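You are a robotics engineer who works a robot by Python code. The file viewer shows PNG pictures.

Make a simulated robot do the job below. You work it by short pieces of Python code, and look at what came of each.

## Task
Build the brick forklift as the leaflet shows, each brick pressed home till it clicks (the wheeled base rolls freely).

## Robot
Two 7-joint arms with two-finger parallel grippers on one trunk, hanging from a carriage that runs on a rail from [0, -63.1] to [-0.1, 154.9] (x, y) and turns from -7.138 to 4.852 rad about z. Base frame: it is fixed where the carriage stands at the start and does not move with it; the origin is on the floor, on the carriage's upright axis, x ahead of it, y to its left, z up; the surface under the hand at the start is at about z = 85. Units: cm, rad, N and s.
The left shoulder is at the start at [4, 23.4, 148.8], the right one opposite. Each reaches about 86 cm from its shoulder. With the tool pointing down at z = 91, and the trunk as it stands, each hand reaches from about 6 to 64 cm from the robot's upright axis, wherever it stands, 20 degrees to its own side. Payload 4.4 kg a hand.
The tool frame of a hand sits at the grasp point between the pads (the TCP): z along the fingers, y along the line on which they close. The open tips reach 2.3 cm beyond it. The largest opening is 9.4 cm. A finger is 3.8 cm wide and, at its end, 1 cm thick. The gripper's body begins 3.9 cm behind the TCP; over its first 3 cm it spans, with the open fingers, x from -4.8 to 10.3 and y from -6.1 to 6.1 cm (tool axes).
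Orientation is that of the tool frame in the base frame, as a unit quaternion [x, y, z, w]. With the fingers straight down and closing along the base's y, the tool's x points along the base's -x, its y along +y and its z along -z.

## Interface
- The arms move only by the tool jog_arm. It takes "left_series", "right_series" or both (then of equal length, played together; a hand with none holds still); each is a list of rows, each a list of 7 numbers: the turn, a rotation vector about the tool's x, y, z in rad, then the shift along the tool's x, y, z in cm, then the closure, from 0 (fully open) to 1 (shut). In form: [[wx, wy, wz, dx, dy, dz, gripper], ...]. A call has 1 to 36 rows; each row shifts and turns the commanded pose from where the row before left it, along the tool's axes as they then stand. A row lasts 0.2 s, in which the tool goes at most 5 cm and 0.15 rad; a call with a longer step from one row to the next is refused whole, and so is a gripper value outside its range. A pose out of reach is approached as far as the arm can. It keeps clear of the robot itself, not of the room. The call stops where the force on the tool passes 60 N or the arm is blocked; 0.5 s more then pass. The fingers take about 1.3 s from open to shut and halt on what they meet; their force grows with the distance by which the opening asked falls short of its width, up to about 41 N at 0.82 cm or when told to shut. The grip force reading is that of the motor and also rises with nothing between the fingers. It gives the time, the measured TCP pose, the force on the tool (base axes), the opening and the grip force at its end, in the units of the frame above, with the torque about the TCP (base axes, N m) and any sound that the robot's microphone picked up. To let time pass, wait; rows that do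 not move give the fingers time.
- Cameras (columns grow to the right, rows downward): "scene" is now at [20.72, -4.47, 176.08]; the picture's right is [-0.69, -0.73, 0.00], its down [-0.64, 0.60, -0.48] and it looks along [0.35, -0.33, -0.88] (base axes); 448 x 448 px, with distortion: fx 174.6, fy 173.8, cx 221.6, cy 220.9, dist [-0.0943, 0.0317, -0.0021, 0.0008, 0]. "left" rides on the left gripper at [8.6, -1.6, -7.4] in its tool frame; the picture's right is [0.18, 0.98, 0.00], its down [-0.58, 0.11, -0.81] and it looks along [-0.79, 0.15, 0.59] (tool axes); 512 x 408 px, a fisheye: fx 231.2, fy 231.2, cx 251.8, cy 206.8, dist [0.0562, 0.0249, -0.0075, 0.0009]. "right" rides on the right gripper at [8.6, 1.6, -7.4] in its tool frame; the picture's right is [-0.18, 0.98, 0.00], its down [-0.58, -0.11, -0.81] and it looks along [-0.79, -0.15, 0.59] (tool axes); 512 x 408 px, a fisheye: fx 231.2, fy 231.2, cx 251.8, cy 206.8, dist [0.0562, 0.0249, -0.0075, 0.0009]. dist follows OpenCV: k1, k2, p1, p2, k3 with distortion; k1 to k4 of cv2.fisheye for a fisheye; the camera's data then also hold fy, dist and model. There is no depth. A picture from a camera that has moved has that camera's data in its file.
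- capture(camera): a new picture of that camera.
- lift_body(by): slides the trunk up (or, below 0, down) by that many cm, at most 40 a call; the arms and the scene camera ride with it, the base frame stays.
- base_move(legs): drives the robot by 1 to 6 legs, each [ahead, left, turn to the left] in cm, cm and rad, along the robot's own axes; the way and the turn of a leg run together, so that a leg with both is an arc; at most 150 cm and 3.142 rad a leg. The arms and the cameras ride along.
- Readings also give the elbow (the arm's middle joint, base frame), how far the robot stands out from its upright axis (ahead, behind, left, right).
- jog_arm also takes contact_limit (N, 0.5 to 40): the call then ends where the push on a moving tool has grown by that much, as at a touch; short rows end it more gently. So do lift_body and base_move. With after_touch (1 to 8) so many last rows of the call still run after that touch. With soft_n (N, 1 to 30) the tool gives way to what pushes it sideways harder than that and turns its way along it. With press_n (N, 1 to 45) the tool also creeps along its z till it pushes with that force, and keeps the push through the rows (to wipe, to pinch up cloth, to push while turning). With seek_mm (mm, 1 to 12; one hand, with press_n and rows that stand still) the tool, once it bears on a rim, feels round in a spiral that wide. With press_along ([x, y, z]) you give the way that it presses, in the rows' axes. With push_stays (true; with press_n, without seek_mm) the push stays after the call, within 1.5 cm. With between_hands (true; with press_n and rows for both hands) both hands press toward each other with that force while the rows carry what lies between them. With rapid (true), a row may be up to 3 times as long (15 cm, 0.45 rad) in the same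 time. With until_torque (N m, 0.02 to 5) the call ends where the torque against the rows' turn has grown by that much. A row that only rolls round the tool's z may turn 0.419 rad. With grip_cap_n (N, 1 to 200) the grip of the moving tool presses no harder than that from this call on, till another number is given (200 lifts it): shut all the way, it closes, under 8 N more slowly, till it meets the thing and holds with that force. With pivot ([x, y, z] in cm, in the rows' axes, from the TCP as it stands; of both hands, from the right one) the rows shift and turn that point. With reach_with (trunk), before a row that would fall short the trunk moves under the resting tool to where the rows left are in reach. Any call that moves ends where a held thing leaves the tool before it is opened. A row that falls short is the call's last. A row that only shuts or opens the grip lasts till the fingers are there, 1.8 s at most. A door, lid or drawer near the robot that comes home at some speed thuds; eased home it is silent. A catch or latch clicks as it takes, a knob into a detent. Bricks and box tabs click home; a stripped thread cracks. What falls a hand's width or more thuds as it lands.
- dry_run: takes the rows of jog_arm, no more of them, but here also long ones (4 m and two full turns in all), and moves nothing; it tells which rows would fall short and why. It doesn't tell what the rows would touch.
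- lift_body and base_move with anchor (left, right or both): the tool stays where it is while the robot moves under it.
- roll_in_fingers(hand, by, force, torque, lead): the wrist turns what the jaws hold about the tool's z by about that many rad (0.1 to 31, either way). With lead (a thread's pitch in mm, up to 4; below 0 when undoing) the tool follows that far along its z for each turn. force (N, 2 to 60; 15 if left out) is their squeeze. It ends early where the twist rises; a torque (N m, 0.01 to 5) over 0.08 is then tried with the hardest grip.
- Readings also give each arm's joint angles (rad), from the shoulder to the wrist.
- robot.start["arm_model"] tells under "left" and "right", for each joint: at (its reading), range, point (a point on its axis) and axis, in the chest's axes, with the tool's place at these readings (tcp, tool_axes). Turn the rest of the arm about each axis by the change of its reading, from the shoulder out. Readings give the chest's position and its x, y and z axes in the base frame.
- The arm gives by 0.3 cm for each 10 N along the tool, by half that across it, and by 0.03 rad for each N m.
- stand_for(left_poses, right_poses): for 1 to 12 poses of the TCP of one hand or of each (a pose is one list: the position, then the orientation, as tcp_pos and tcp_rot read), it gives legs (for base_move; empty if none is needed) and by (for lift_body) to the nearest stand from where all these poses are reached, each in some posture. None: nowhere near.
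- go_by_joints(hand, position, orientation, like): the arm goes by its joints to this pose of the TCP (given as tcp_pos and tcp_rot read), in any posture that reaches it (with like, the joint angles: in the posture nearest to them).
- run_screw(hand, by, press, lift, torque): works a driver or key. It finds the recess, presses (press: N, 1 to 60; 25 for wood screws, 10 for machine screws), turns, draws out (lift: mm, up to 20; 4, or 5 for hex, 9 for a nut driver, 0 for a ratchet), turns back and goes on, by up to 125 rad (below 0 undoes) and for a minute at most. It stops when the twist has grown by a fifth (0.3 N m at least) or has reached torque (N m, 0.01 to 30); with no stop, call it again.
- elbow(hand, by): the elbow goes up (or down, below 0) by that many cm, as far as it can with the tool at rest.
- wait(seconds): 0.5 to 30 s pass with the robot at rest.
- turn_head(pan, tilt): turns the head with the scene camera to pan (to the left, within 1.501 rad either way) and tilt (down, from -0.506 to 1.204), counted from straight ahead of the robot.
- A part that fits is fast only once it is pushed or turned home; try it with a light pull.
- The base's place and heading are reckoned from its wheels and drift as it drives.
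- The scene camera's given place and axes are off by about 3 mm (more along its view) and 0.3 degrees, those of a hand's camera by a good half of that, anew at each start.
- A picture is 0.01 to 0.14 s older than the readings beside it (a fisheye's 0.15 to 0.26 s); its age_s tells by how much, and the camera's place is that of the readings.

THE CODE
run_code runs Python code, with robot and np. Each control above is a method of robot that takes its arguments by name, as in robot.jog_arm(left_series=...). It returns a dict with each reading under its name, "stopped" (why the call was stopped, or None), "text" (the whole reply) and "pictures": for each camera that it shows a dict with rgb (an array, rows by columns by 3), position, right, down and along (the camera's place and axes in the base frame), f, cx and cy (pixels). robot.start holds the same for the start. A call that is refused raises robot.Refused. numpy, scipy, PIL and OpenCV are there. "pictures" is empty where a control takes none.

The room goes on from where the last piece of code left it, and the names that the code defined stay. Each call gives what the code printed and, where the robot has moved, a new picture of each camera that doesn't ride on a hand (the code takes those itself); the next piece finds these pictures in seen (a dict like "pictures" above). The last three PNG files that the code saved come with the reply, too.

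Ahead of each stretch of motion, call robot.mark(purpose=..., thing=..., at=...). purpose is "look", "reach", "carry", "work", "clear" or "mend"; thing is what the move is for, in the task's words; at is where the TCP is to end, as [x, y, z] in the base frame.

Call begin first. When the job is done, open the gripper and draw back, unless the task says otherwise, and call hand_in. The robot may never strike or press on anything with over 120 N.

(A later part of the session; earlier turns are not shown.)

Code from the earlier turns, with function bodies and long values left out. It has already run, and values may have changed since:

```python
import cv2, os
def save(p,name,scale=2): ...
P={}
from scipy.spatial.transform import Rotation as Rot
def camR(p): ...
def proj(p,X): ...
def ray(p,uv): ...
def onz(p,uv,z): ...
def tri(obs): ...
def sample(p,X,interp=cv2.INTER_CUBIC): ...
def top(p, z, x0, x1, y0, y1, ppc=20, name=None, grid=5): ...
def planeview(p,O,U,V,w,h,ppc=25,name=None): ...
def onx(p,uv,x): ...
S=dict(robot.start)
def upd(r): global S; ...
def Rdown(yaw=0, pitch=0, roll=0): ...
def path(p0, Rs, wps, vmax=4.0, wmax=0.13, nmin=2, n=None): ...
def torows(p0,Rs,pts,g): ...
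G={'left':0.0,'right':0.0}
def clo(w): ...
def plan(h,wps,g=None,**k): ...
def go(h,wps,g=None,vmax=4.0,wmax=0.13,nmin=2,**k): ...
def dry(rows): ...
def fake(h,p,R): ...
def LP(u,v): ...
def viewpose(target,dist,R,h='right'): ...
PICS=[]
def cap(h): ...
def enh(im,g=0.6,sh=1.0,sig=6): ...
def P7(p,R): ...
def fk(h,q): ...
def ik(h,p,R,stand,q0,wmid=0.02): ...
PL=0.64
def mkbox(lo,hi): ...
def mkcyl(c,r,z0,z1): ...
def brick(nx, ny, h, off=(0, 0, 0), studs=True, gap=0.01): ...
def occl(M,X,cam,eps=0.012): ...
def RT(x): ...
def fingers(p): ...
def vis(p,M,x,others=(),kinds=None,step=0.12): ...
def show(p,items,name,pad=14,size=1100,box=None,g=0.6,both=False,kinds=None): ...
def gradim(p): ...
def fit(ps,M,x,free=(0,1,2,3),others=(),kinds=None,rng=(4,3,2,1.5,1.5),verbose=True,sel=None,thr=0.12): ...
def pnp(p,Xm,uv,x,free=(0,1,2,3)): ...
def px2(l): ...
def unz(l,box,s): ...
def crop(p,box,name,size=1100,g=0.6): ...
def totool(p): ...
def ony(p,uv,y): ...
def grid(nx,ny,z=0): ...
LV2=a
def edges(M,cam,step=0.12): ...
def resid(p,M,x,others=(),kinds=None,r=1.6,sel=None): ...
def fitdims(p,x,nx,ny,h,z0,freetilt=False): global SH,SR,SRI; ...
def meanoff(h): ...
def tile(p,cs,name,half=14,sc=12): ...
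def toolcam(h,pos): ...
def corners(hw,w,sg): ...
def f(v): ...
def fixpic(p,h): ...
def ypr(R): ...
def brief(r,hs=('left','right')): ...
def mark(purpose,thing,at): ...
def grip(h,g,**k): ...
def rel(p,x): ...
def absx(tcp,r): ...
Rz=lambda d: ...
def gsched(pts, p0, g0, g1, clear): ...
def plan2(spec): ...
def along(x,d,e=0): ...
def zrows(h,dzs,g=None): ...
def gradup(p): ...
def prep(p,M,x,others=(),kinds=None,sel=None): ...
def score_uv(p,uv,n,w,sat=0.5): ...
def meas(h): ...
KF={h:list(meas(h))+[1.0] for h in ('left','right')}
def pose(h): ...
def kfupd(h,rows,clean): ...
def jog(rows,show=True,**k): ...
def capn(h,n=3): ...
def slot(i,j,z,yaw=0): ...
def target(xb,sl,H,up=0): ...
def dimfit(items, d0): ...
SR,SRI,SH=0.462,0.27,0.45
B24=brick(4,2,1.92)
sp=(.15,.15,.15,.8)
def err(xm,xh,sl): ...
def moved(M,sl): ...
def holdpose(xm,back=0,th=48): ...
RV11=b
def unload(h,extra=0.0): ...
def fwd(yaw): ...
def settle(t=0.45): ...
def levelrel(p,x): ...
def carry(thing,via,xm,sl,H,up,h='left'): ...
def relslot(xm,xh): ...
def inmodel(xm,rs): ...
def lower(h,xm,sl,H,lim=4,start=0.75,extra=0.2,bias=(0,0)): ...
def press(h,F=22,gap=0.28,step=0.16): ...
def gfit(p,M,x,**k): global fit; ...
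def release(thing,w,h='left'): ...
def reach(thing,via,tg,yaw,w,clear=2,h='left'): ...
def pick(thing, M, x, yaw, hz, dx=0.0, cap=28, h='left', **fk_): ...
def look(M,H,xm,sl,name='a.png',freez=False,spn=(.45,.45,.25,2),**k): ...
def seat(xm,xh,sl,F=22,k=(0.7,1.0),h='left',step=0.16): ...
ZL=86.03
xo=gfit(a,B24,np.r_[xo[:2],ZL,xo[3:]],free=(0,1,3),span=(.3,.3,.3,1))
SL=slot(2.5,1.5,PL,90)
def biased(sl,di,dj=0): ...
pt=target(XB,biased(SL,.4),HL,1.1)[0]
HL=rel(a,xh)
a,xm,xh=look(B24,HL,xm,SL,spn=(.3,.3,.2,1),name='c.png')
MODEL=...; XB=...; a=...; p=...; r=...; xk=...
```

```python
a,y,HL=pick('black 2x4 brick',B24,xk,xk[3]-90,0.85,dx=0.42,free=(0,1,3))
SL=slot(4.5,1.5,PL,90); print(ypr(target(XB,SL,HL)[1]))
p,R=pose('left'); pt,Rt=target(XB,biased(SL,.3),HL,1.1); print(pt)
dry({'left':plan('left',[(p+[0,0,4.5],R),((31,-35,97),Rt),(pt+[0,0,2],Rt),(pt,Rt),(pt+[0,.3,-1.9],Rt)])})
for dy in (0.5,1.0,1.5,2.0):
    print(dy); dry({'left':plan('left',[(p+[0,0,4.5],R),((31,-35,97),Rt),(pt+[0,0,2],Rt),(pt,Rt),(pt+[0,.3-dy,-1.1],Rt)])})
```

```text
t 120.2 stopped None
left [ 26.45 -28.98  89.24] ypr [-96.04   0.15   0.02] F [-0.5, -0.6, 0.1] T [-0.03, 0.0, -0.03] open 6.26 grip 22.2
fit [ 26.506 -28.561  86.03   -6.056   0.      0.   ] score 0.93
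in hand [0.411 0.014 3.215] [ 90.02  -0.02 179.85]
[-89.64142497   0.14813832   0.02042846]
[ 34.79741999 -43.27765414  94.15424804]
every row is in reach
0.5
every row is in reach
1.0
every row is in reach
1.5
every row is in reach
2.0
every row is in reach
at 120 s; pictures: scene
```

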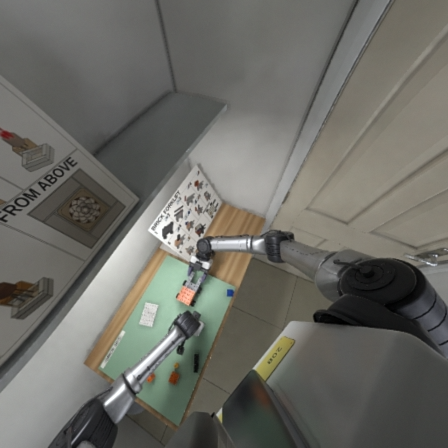

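```python
mark('carry','black 2x4 brick',pt)
r=go('left',[(p+[0,0,4.5],R),((28.5,-31.5,96.4),Rdown(-94)),((33,-39,96.8),Rt),(pt+[0,0,2.2],Rt)])
r=jog({'left':plan('left',[(pt,Rt)],vmax=.6)},contact_limit=4); settle(.6); print(S['right_wrist_force'])
a,xm,xh=look(B24,HL,XB,SL,freez=False); save(a,'b.png')
```

```text
t 122.1 stopped None
left [ 34.86 -43.29  96.36] ypr [-89.82   0.12  -0.04] F [-0.2, 0.1, 0.2] T [-0.03, -0.02, 0.01] open 6.26 grip 21.3
t 123.6 stopped None
left [ 34.82 -43.29  94.14] ypr [-89.42   0.21  -0.01] F [0.2, -0.4, 0.1] T [0.0, 0.01, 0.0] open 6.26 grip 22.2
[0.4, -0.2, -0.9]
fit [ 34.818 -42.864  90.928   0.495   0.028   0.061] score 0.72
in hand [0.412 0.007 3.215]
fit [ 34.793 -39.184  89.102 -90.103   0.      0.   ] score 0.94
piece off its slot (i,j,up) [0.479 0.031 1.186] ypr [0.6  0.03 0.06]
at 124 s; pictures: scene, a.png, b.png
```

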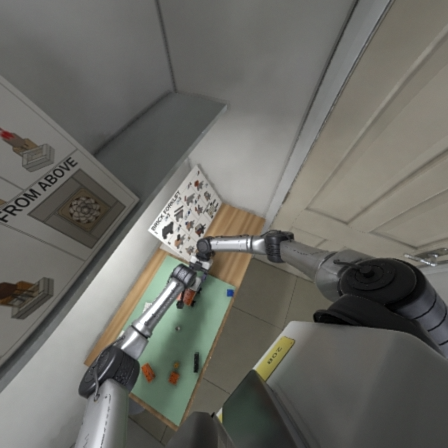

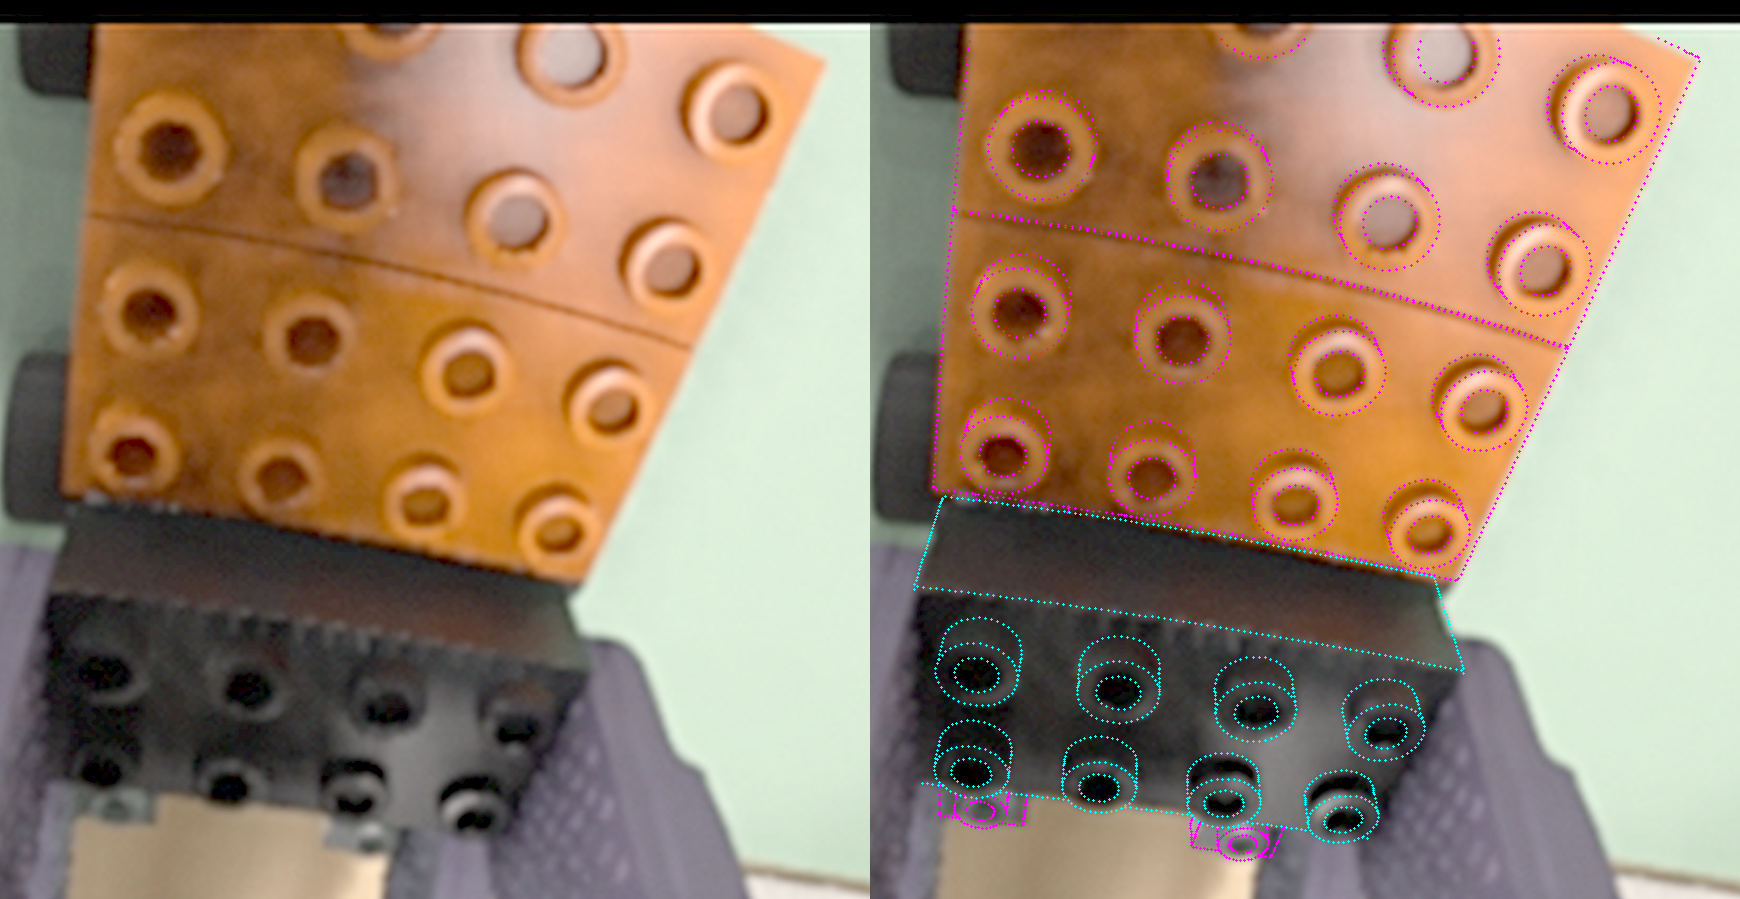

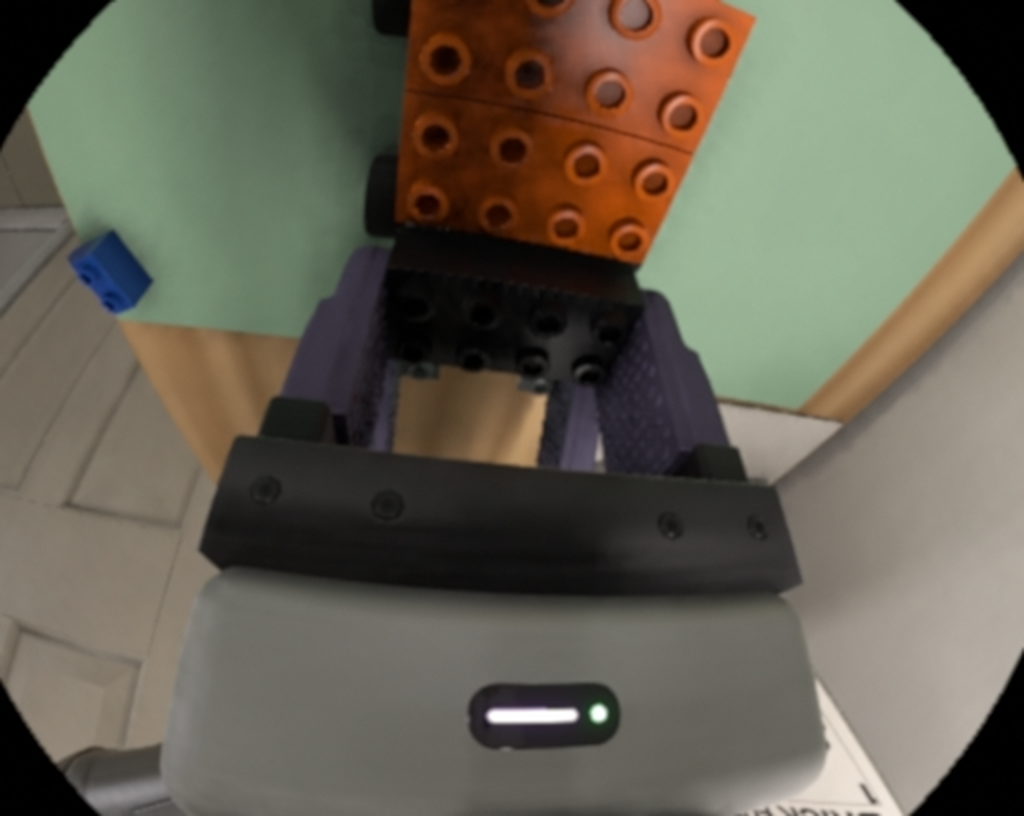

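```python
HL=rel(a,xh); xm[3]+=0.1
mark('work','black 2x4 brick',target(xm,SL,HL,0)[0])
r=lower('left',xm,SL,HL,start=0.75,bias=(0.03,0)); print(S['right_wrist_force'])
a,xm,xh=look(B24,HL,xm,SL,spn=(.3,.3,.2,1))
b=capn('right'); crop(b,(180,130,330,230),'b.png',1200,.45);
```

```text
t 126.0 stopped stopped in row 10 (left hand): the force on the tool changed by as much as was asked; the commanded pose now lies on the row's line, as far along as the tool got
left [ 34.86 -42.86  93.51] ypr [-89.71   0.06  -0.04] F [-1.0, -1.0, -0.6] T [-0.06, -0.03, -0.01] open 6.26 grip 22.1
  >> stopped in row 10 (left hand) the force on the tool changed by as much as was asked; the commanded pose now lies on the row's line, as far along as the tool got
[0.8, -0.1, -0.8]
fit [ 34.866 -42.406  90.291   0.165   0.061  -0.089] score 0.68
in hand [0.45  0.007 3.215]
fit [ 34.839 -39.173  89.348 -89.842   0.      0.   ] score 0.93
piece off its slot (i,j,up) [0.033 0.018 0.304] ypr [ 0.01  0.06 -0.09]
at 126 s; pictures: scene, a.png, b.png
```

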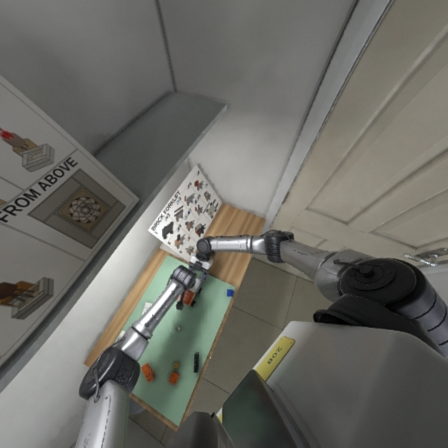

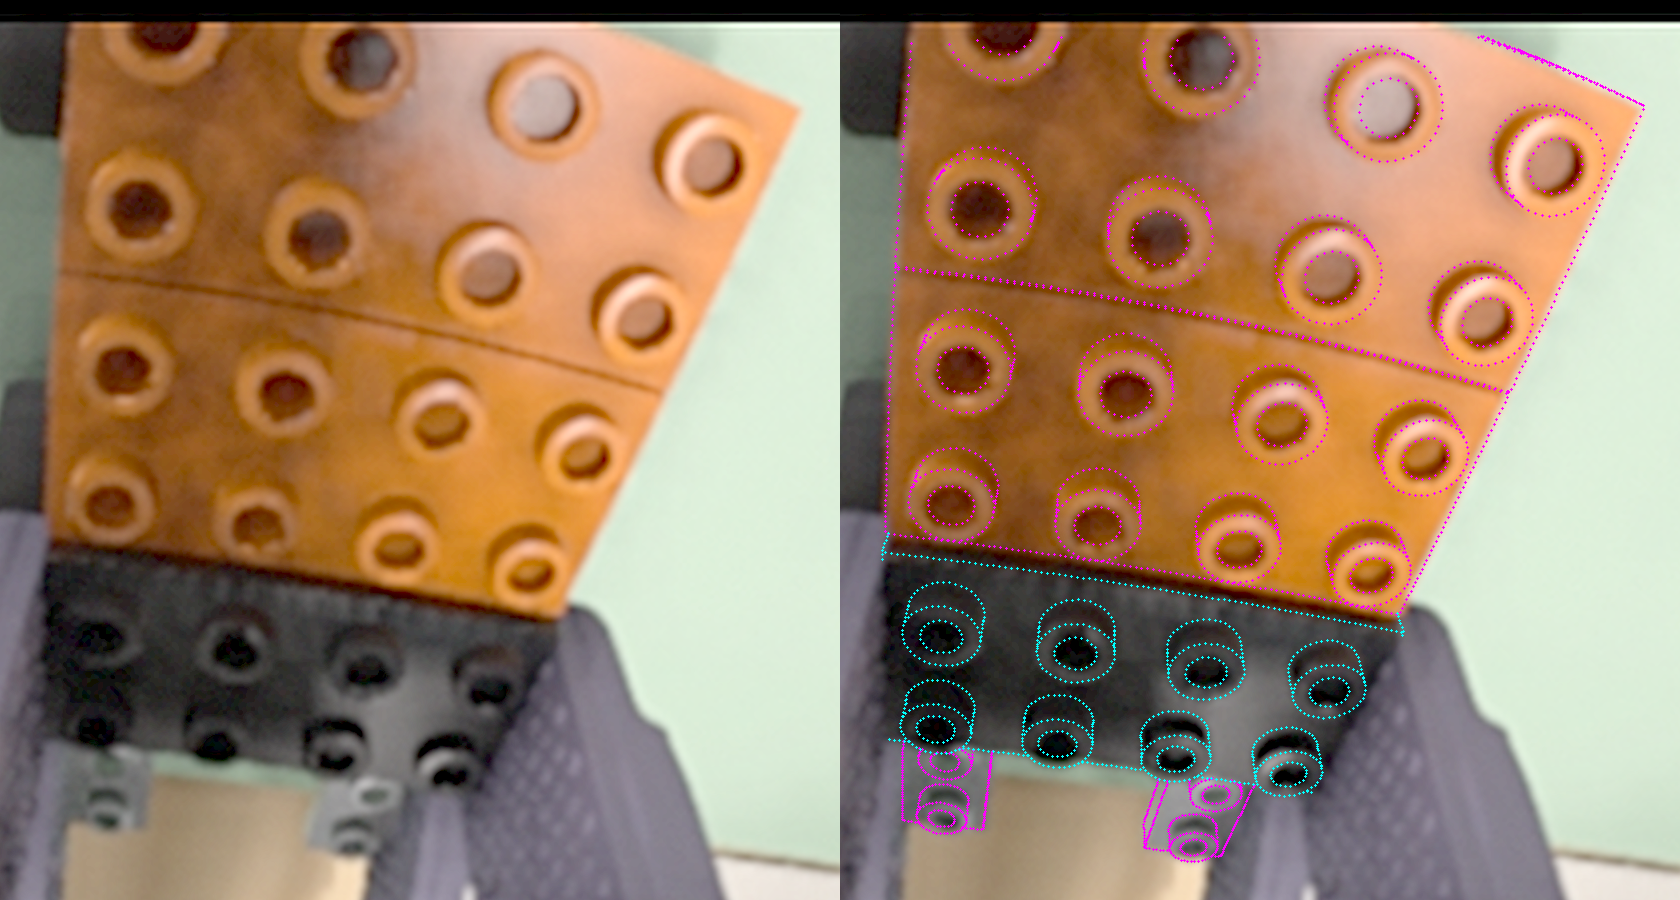

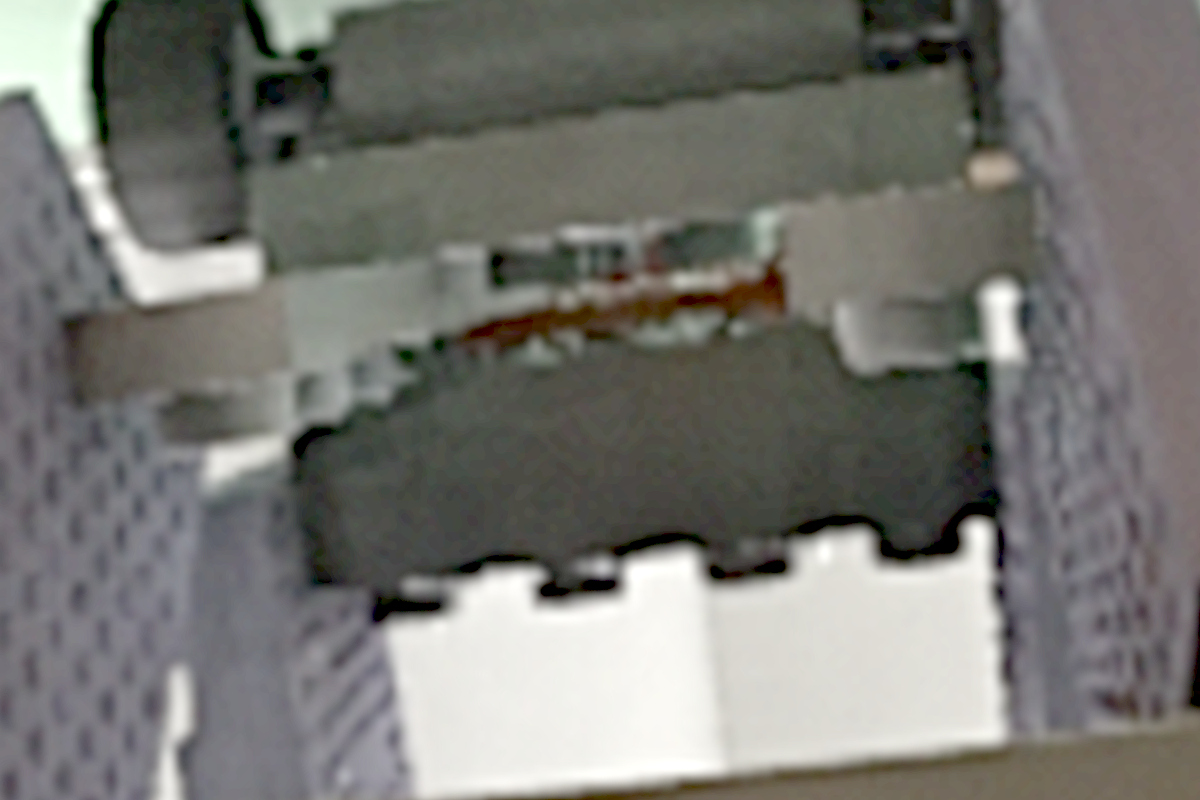

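```python
r=seat(xm,xh,SL,22)
a,xm,xh=look(B24,HL,xm,SL,spn=(.3,.3,.2,1),name='c.png')
RND=[mkcyl((0,0),0.78,0,1.92),mkcyl((0,0),SR,1.92,1.92+SH)]
if 'click' in str(r.get('heard')):
    MODEL=MODEL+moved(B24,SL); XB=xm.copy(); XB[2]=89.2
    xw=gfit(LV2,RND,np.r_[onz(LV2,px2([(894,262)]),ZL+2.37)[0,:2],ZL,0],span=(.5,.5,.2,3),free=(0,1))
    release('black 2x4 brick',7.4)
    p,R=pose('left')
    r=reach('white round brick',[(p+[0,0.1,2.6],0),((33.5,-33,96.2),.8)],np.r_[xw[:2],92.5],-90,3.2,clear=2.5)
    a=capn('left'); save(a,'b.png')
    xw=gfit(a,RND,xw,free=(0,1),span=(.6,.6,.3,3)); print(rel(a,xw)[0])
    show(a,[(RND,xw)],'a.png',size=700,pad=20,both=True,g=.8);
```

```text
piece off its slot (i,j,up) [0.033 0.018 0.304] ypr [ 0.01  0.06 -0.09]
t 127.7 stopped None
left [ 34.83 -42.99  93.11] ypr [-89.74   0.22  -0.05] F [-1.1, 3.0, 15.4] T [0.11, 0.08, 0.01] open 6.26 grip 21.7
  >> heard click
right F [-0.8, -1.9, -1.0] 6.27
fit [ 34.833 -42.542  89.901   0.293   0.072   0.067] score 0.74
in hand [0.437 0.01  3.215]
fit [ 34.8   -39.294  89.305 -89.913   0.      0.   ] score 0.93
piece off its slot (i,j,up) [ 0.048  0.028 -0.044] ypr [0.21 0.07 0.07]
fit [ 32.23  -23.605  86.03    0.      0.      0.   ] score 0.74
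t 128.6 stopped None
left [ 34.8  -42.65  92.99] ypr [-89.73  -0.     0.07] F [0.8, -0.1, 0.9] T [0.03, 0.01, 0.03] open 7.37 grip 0.0
t 130.6 stopped None
left [ 32.29 -23.71  92.5 ] ypr [-90.02  -0.02   0.13] F [-0.4, 0.0, -0.1] T [0.0, 0.0, 0.01] open 3.23 grip 0.1
fit [ 32.207 -23.589  86.03    0.      0.      0.   ] score 0.79
[ 0.12185726 -0.09587079  6.46665073]
at 131 s; pictures: scene, c.png, b.png, a.png
```

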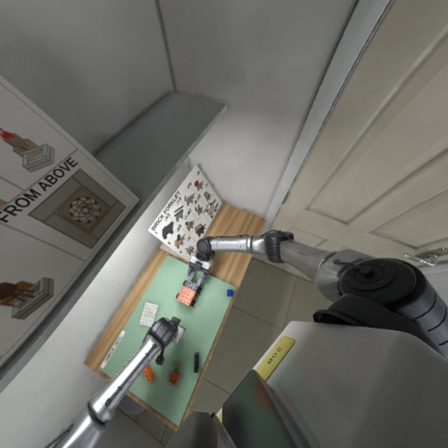

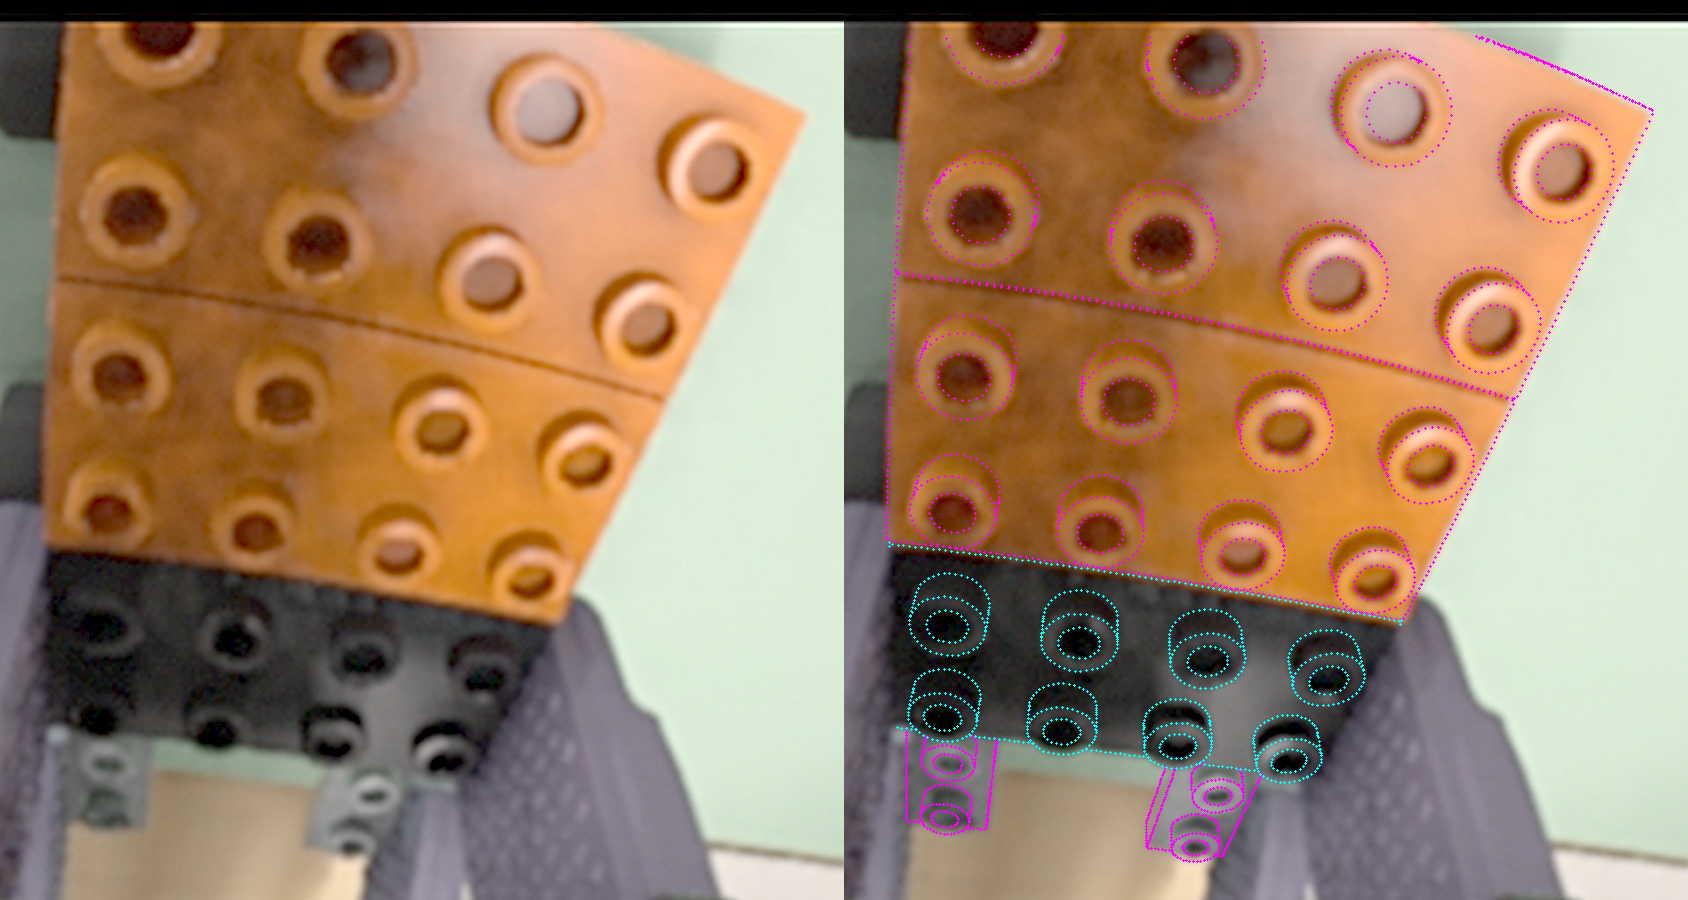

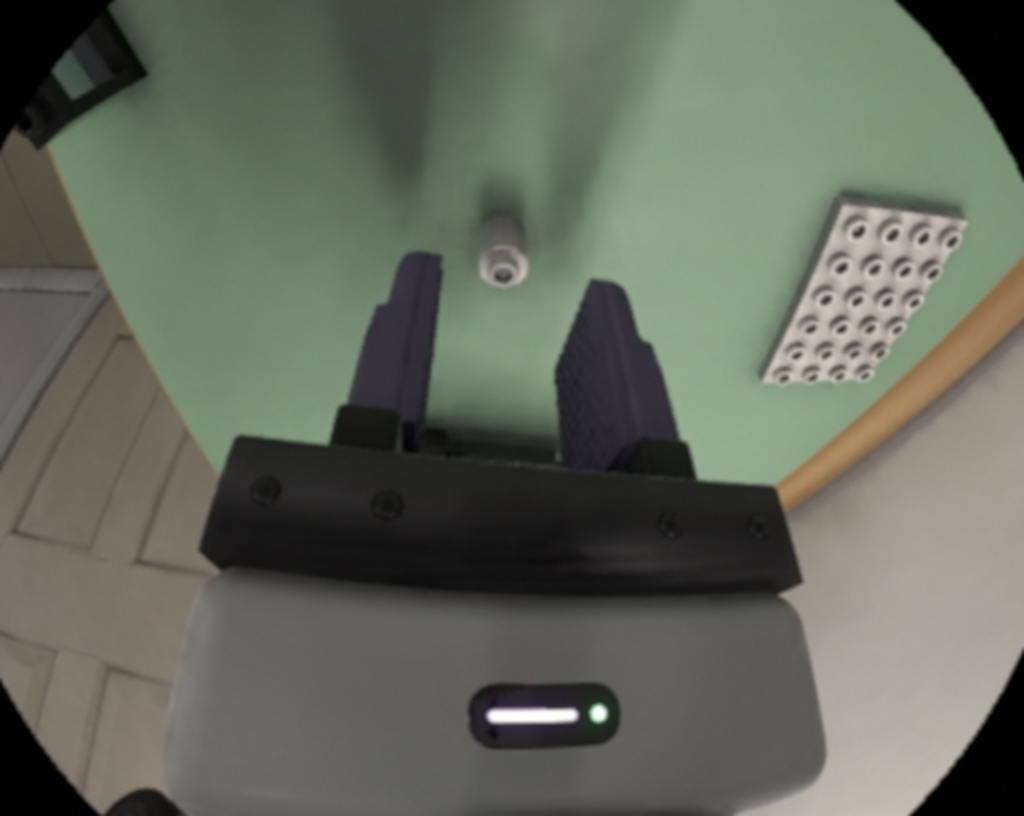

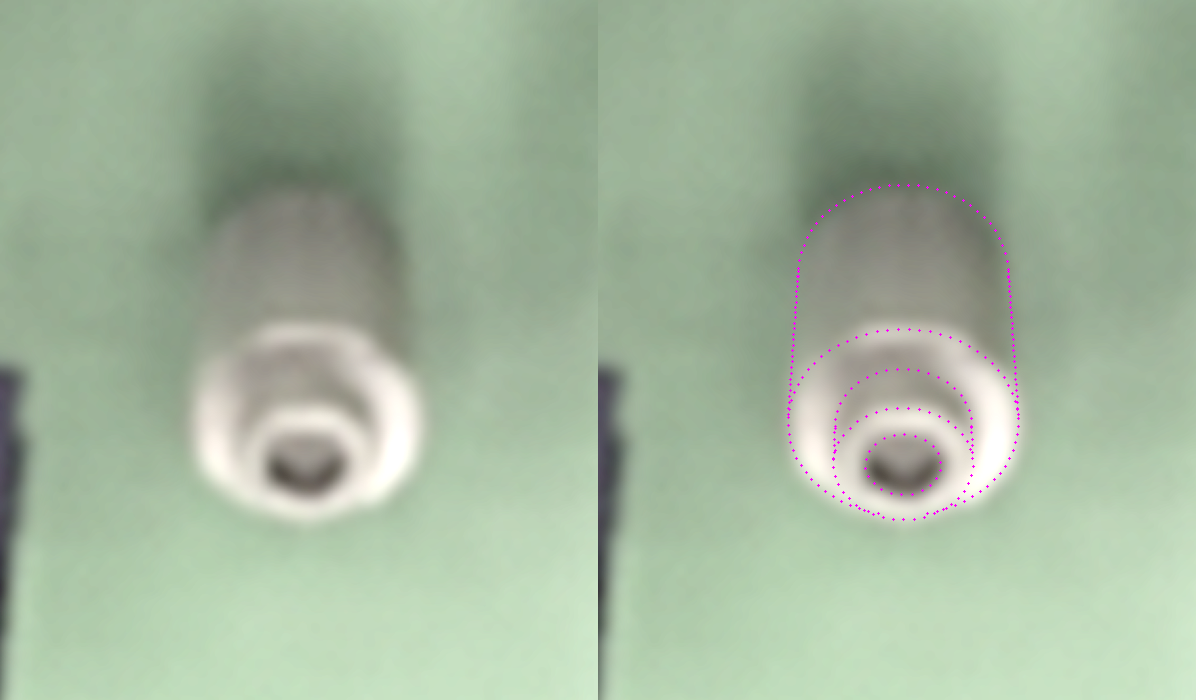

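```python
L2=PL+1.92
def look(M,H,xm,sl,name='a.png',free=(0,1,3),spn=(.45,.45,.25,2),g=.5,**k):
    a=capn('left'); xh=gfit(a,M,absx(a['tcp'],H),free=free,span=sp,**k); print('in hand',np.round(rel(a,xh)[0],3))
    xm=gfit(a,MODEL,xm,others=[(M,xh)],span=spn); err(xm,xh,sl)
    if name: show(a,[(MODEL,xm),(M,xh)],name,size=850,pad=8,g=g,both=True)
    return a,xm,xh
a,y,HL=pick('white round brick',RND,xw,-90,0.7,cap=22,free=(0,1))
show(a,[(RND,y)],'b.png',size=600,pad=20,both=True,g=.8)
SL=slot(4,1,L2,90); print(ypr(target(XB,SL,HL)[1]))
p,R=pose('left')
r=carry('white round brick',[(p+[0,0,4.0],0),((32.8,-28,96.3),.5),((33.8,-38,97.0),1)],XB,SL,HL,1.0)
a,xm,xh=look(RND,HL,XB,SL,free=(0,1))
```

```text
t 133.1 stopped None
left [ 32.23 -23.57  89.14] ypr [-90.03  -0.07   0.09] F [-0.5, -0.4, -1.3] T [-0.01, 0.0, -0.01] open 1.44 grip 18.6
fit [ 32.283 -23.675  86.03    0.      0.      0.   ] score 0.63
in hand [-0.098  0.05   3.109] [  89.97   -0.09 -179.93]
[-89.94510588  -0.06934912   0.09277176]
t 135.2 stopped None
left [ 33.93 -41.68  95.66] ypr [-89.97  -0.12   0.14] F [-0.6, 0.4, -0.2] T [-0.02, -0.01, -0.01] open 1.44 grip 19.0
fit [ 33.968 -41.766  92.552   0.064  -0.051  -0.046] score 0.96
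in hand [-0.082  0.033  3.109]

Python died in this piece (out of memory, or a crash in a library). The names are as they were before it; the robot is as its last call left it.
at 135 s; pictures: scene, b.png
```

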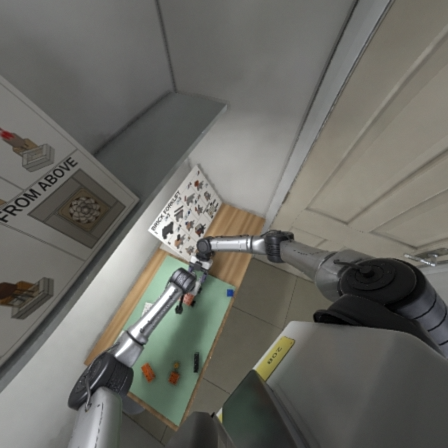

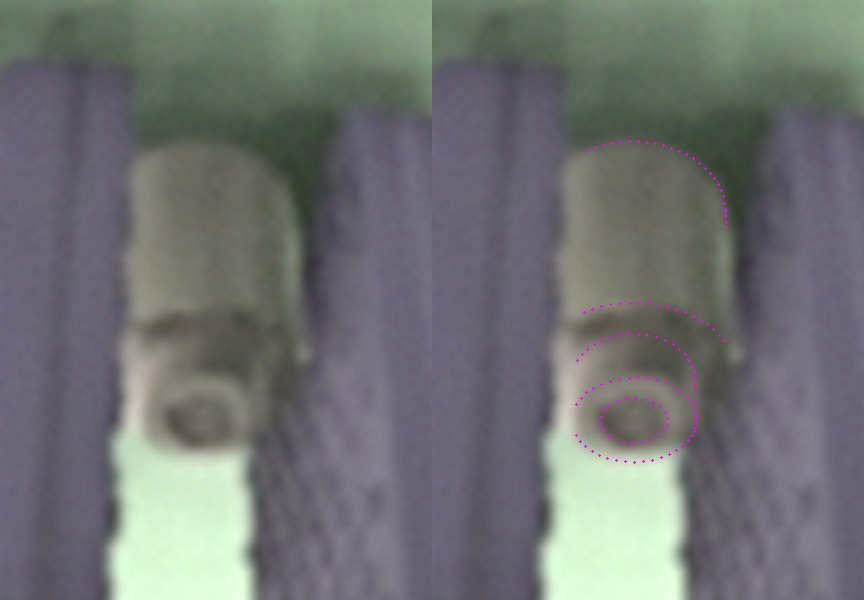

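```python
import gc
for q in PICS+list(P.values()):
    for k in ('gup','gx','gy','grad'): q.pop(k,None)
    
PICS=[]; gc.collect()
_C={}
def score_uv(p,uv,n,w,sat=0.5):
    if _C.get('p') is not p['rgb']:
        _C.clear(); g=gradim(p); _C['p']=p['rgb']
        _C['gx'],_C['gy']=[cv2.resize(np.ascontiguousarray(g[...,i:i+3]),None,fx=4,fy=4,interpolation=cv2.INTER_CUBIC) for i in (0,3)]
        p.pop('grad',None)
    u=((uv[...,0]+.5)*4-.5).astype(np.float32).reshape(-1,uv.shape[-2]); v=((uv[...,1]+.5)*4-.5).astype(np.float32).reshape(u.shape); out=[]
    for i in range(0,len(u),500):
        gx=cv2.remap(_C['gx'],u[i:i+500],v[i:i+500],cv2.INTER_LINEAR); gy=cv2.remap(_C['gy'],u[i:i+500],v[i:i+500],cv2.INTER_LINEAR)
        mn=np.linalg.norm(gx*n[:,0:1]+gy*n[:,1:2],axis=-1); mt=np.linalg.norm(-gx*n[:,1:2]+gy*n[:,0:1],axis=-1)
        out.append(((np.log1p(mn/sat)-0.5*np.log1p(mt/sat))*w).sum(-1)/w.sum())
    return np.concatenate(out)
L2=PL+1.92
def look(M,H,xm,sl,name='a.png',free=(0,1,3),spn=(.45,.45,.25,2),g=.5,**k):
    del PICS[:-6]
    a=capn('left'); xh=gfit(a,M,absx(a['tcp'],H),free=free,span=sp,**k); print('in hand',np.round(rel(a,xh)[0],3))
    xm=gfit(a,MODEL,xm,others=[(M,xh)],span=spn); err(xm,xh,sl)
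    if name: show(a,[(MODEL,xm),(M,xh)],name,size=850,pad=8,g=g,both=True)
    return a,xm,xh
r=upd(robot.wait(seconds=0.5)); G['left']=1.0
KF['left']=[np.array([33.93,-41.68,95.66]),Rdown(-89.97,0.12,0.14),0.8]
print(meas('left')[0],S['left_opening'],S['right_opening'],G)
HL=(np.array([-0.082,0.02,3.109]),Rot.from_euler('ZYX',[89.97,-0.09,-179.93],degrees=True))
SL=slot(4,1,L2,90)
a,xm,xh=look(RND,HL,XB,SL,free=(0,1))
```

```text
[ 33.90560033 -41.6654037   95.61816162] 1.44 6.26 {'left': 1.0, 'right': 0.3425531914893618}
fit [ 33.972 -41.769  92.551   0.06   -0.05   -0.05 ] score 0.94
in hand [-0.083  0.034  3.109]
fit [ 34.85  -39.21   89.183 -89.798   0.      0.   ] score 0.92
piece off its slot (i,j,up) [ 0.156 -0.087  0.809] ypr [-0.14 -0.05 -0.05]
at 136 s; pictures: scene, a.png
```

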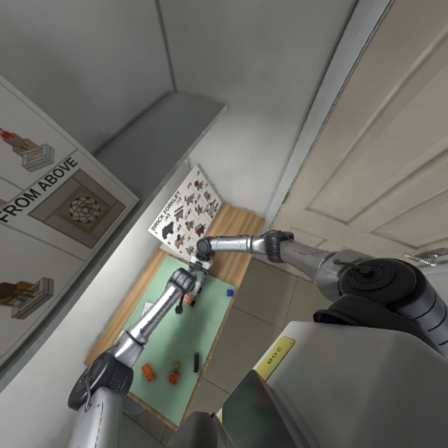

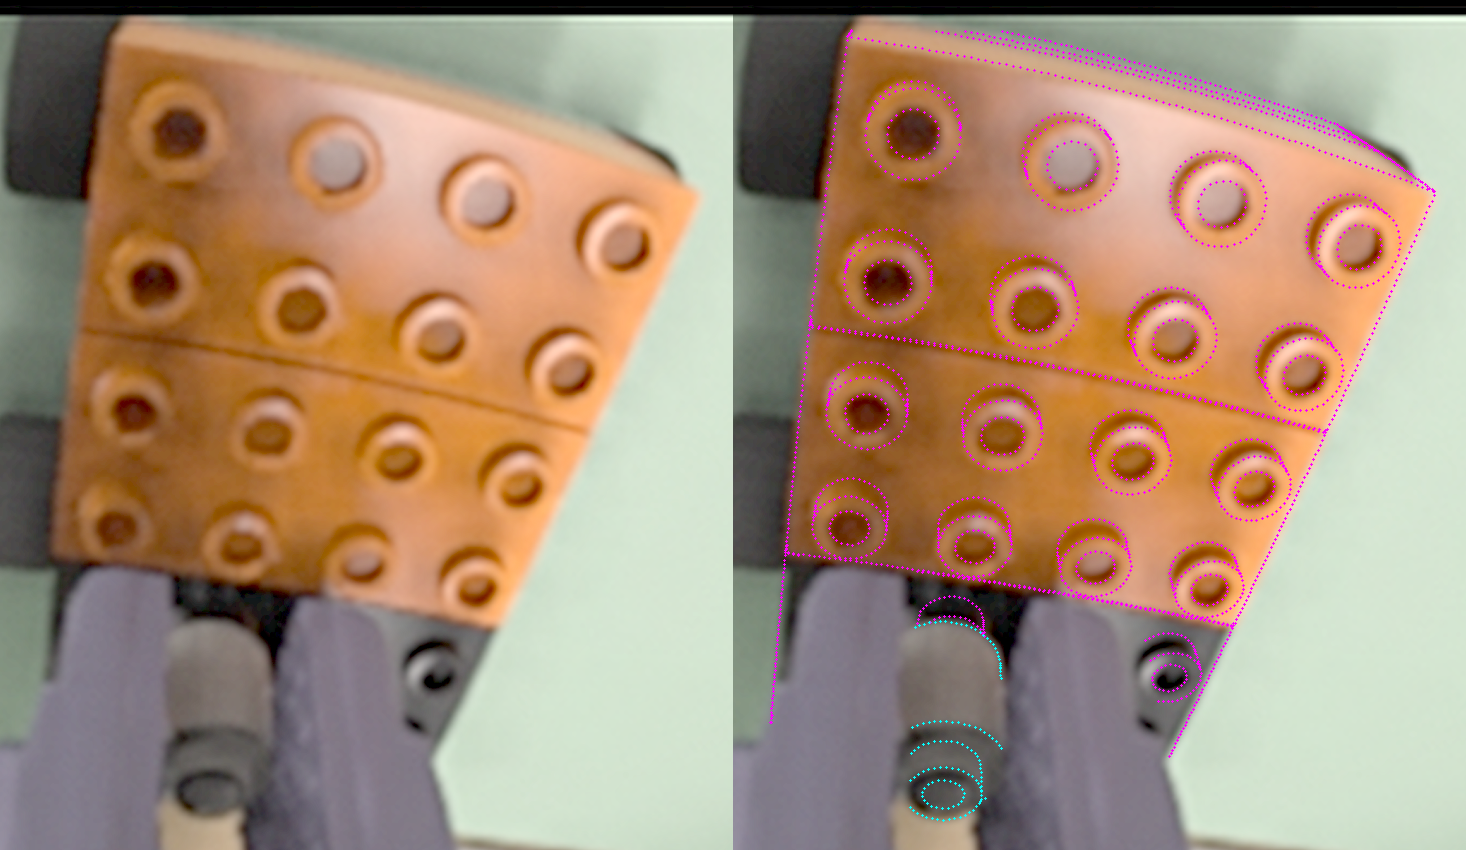

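```python
HL=rel(a,xh); HL[0][1]=0.015
mark('work','white round brick',target(xm,SL,HL,0)[0])
r=lower('left',xm,SL,HL,start=0.62,lim=3)
a,xm,xh=look(RND,HL,xm,SL,free=(0,1),spn=(.3,.3,.2,1))
```

```text
t 138.1 stopped stopped in row 9 (left hand): the force on the tool changed by as much as was asked; the commanded pose now lies on the row's line, as far along as the tool got
left [ 33.91 -41.56  95.24] ypr [-90.08  -0.08   0.16] F [0.0, 1.1, 0.6] T [0.0, 0.02, 0.0] open 1.44 grip 18.8
  >> stopped in row 9 (left hand) the force on the tool changed by as much as was asked; the commanded pose now lies on the row's line, as far along as the tool got
fit [ 33.966 -41.649  92.129  -0.054  -0.075  -0.008] score 0.85
in hand [-0.082  0.045  3.109]
fit [ 34.739 -39.226  89.279 -89.928   0.      0.   ] score 0.91
piece off its slot (i,j,up) [0.021 0.024 0.29 ] ypr [-0.13 -0.07 -0.01]
at 138 s; pictures: scene, a.png
```

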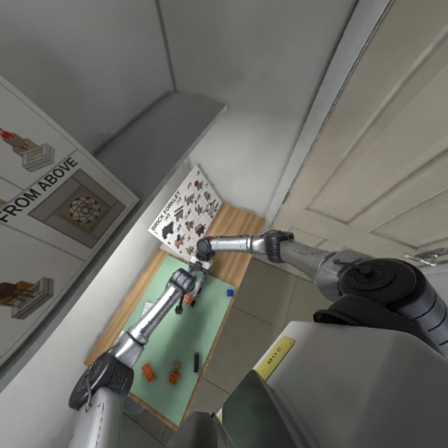

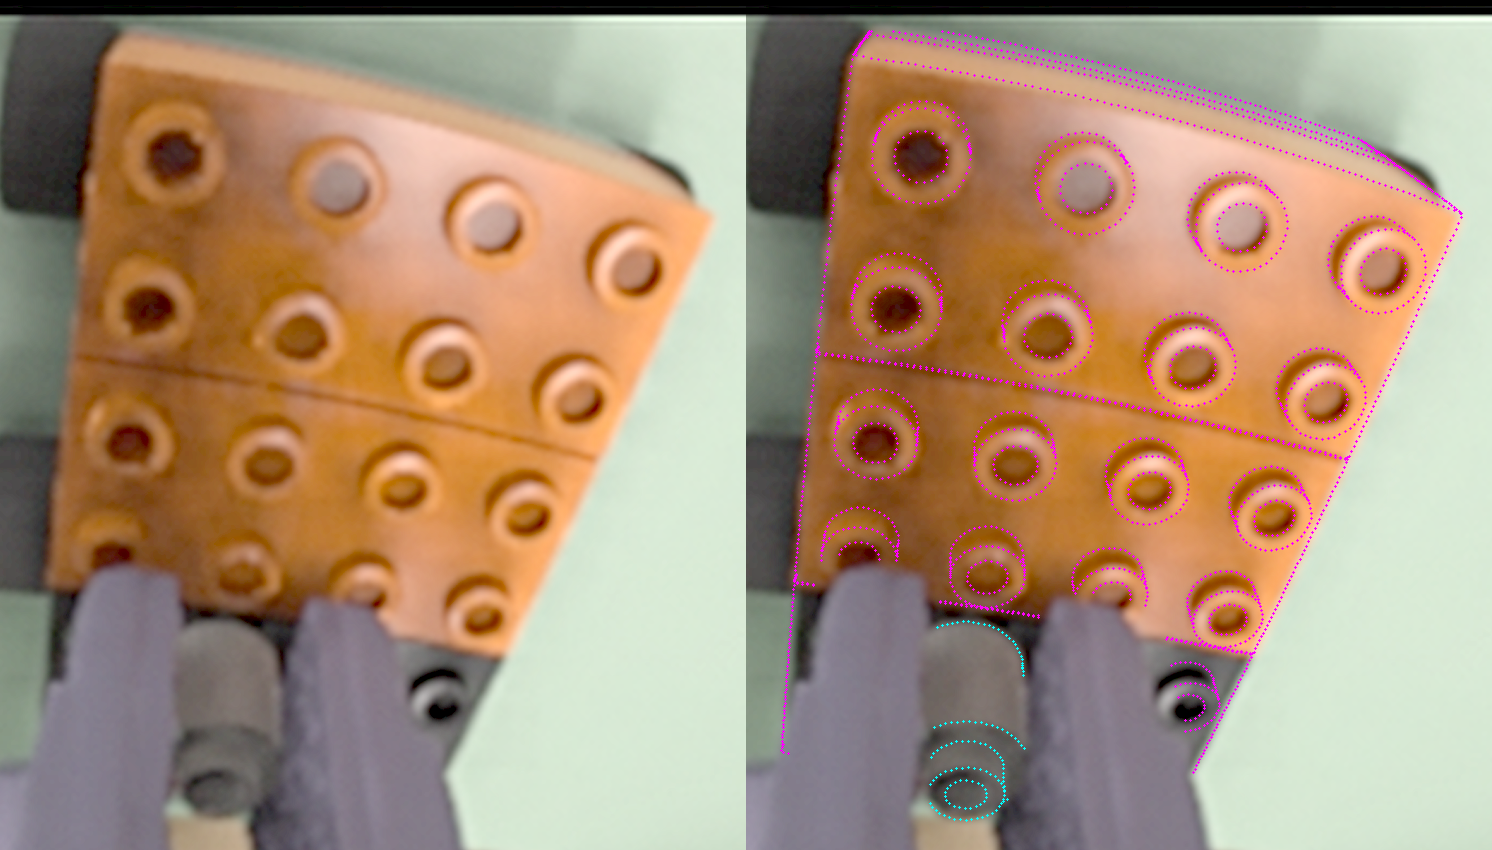

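```python
xh[:2]=absx(a['tcp'],HL)[:2]
r=seat(xm,xh,SL,17)
heard='click' in str(r.get('heard'))
a,xm,xh=look(RND,HL,xm,SL,free=(0,1),spn=(.3,.3,.2,1),name=None)
def slope(lip=0.35):
    w=1.59; M=[dict(mkbox([-w,-w,0],[0,w,1.92]),hide=True),dict(mkbox([0,-w,0],[w,w,lip]),hide=True)]
    for k in range(1,8): M.append(dict(mkbox([-.1,-w,0],[w*(1-k/8),w,lip+(1.92-lip)*k/8]),hide=True))
    pr=[(-w,0),(w,0),(w,lip),(0,1.92),(-w,1.92)]
    for i,(x_,z_) in enumerate(pr):
        x2_,z2_=pr[(i+1)%5]; M.append(dict(t='line',a=(x_,-w,z_),b=(x_,w,z_)))
        for s_ in (-w,w): M.append(dict(t='line',a=(x_,s_,z_),b=(x2_,s_,z2_)))
    return M+[mkcyl((-.8,s_),SR,1.92,1.92+SH) for s_ in (-.8,.8)]
SLP=slope()
xbl=gfit(a,SLP,[17.3,-47.8,ZL,-160],free=(0,1,3),span=(1.2,1.2,.2,20),N=8000)
show(a,[(SLP,xbl)],'a.png',size=600,pad=10,both=True)
xbl2=gfit(RV11,SLP,xbl,free=(0,1,3),span=(1.2,1.2,.2,15),N=8000)
show(RV11,[(SLP,xbl2)],'b.png',size=600,pad=10,both=True);
```

```text
piece off its slot (i,j,up) [ 0.022 -0.006  0.29 ] ypr [-0.13 -0.07 -0.01]
t 139.7 stopped None
left [ 33.98 -41.76  95.19] ypr [-90.21  -0.29   0.09] F [-3.7, 4.9, 22.7] T [0.04, 0.08, -0.02] open 1.44 grip 18.5
right F [-0.5, -3.5, -0.6] 6.26
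fit [ 34.028 -41.852  92.079  -0.18   -0.001  -0.215] score 0.82
in hand [-0.075  0.043  3.109]
fit [ 34.812 -39.438  89.218 -89.951   0.      0.   ] score 0.91
piece off its slot (i,j,up) [0.013 0.014 0.301] ypr [-0.23 -0.   -0.22]
fit [  17.025  -47.642   86.03  -157.432    0.       0.   ] score 0.90
fit [  17.731  -48.102   86.03  -156.525    0.       0.   ] score 1.08
at 140 s; pictures: scene, a.png, b.png
```

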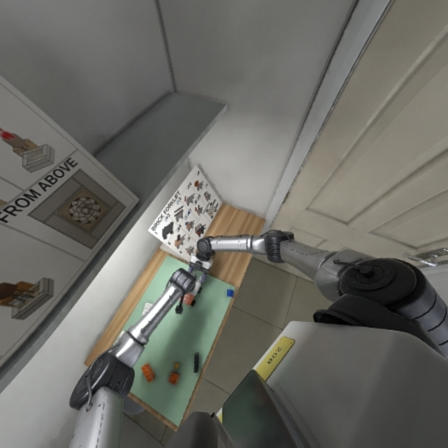

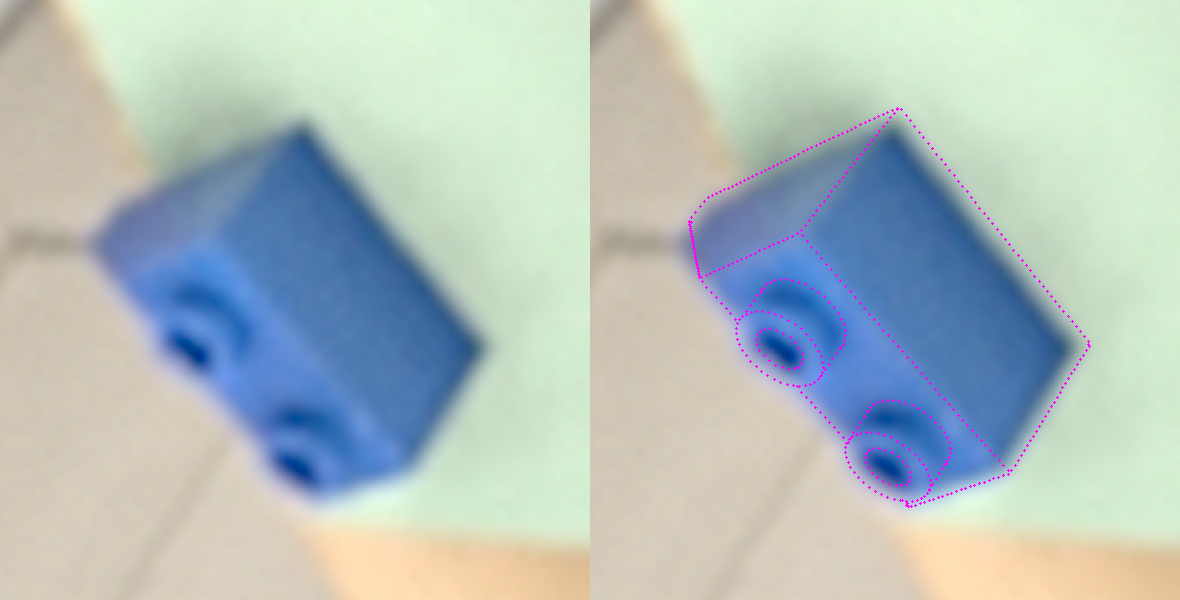

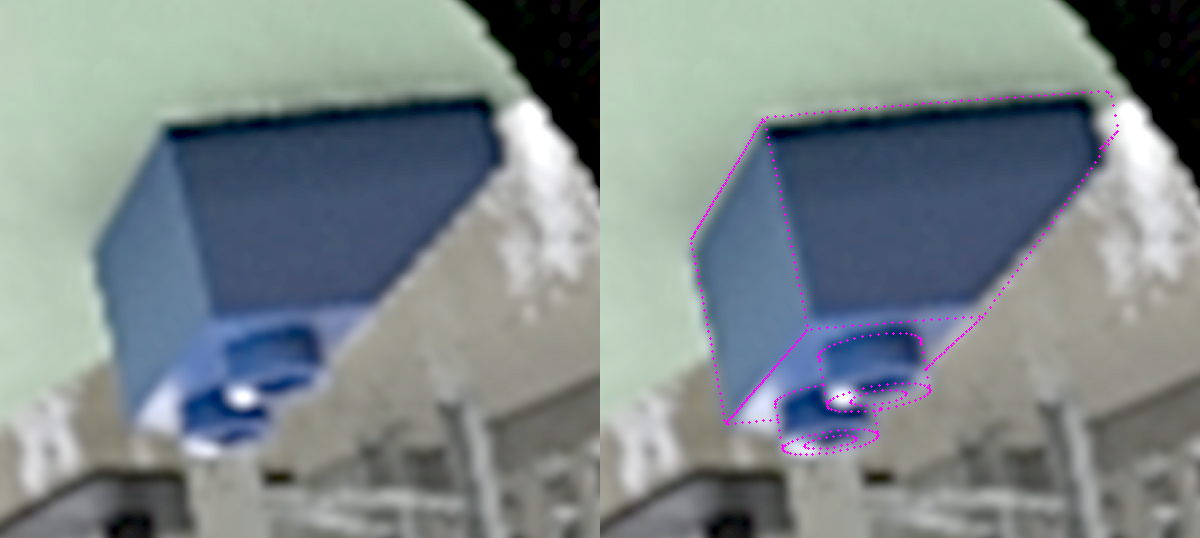

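```python
mark('mend','white round brick',pose('left')[0])
crop(a,(215,105,290,190),'c.png',900,.6)
b=capn('right'); RW0=b
r=jog({'left':unload('left',-0.05)}); settle()
a,xm,xh=look(RND,HL,xm,SL,free=(0,1),spn=(.3,.3,.2,1),name=None)
crop(a,(215,105,290,190),'a.png',900,.6)
b=capn('right'); crop(b,(190,150,330,230),'b.png',1400,.6);
```

```text
t 140.5 stopped None
left [ 34.03 -41.57  95.12] ypr [-90.15  -0.04   0.07] F [-2.0, 2.2, 5.0] T [0.02, 0.06, 0.01] open 1.44 grip 19.0
fit [ 34.079 -41.656  92.014  -0.124   0.023   0.026] score 0.84
in hand [-0.079  0.045  3.109]
fit [ 34.862 -39.238  89.158 -89.875   0.      0.   ] score 0.93
piece off its slot (i,j,up) [0.016 0.012 0.296] ypr [-0.25  0.02  0.03]
at 140 s; pictures: scene, c.png, a.png, b.png
```

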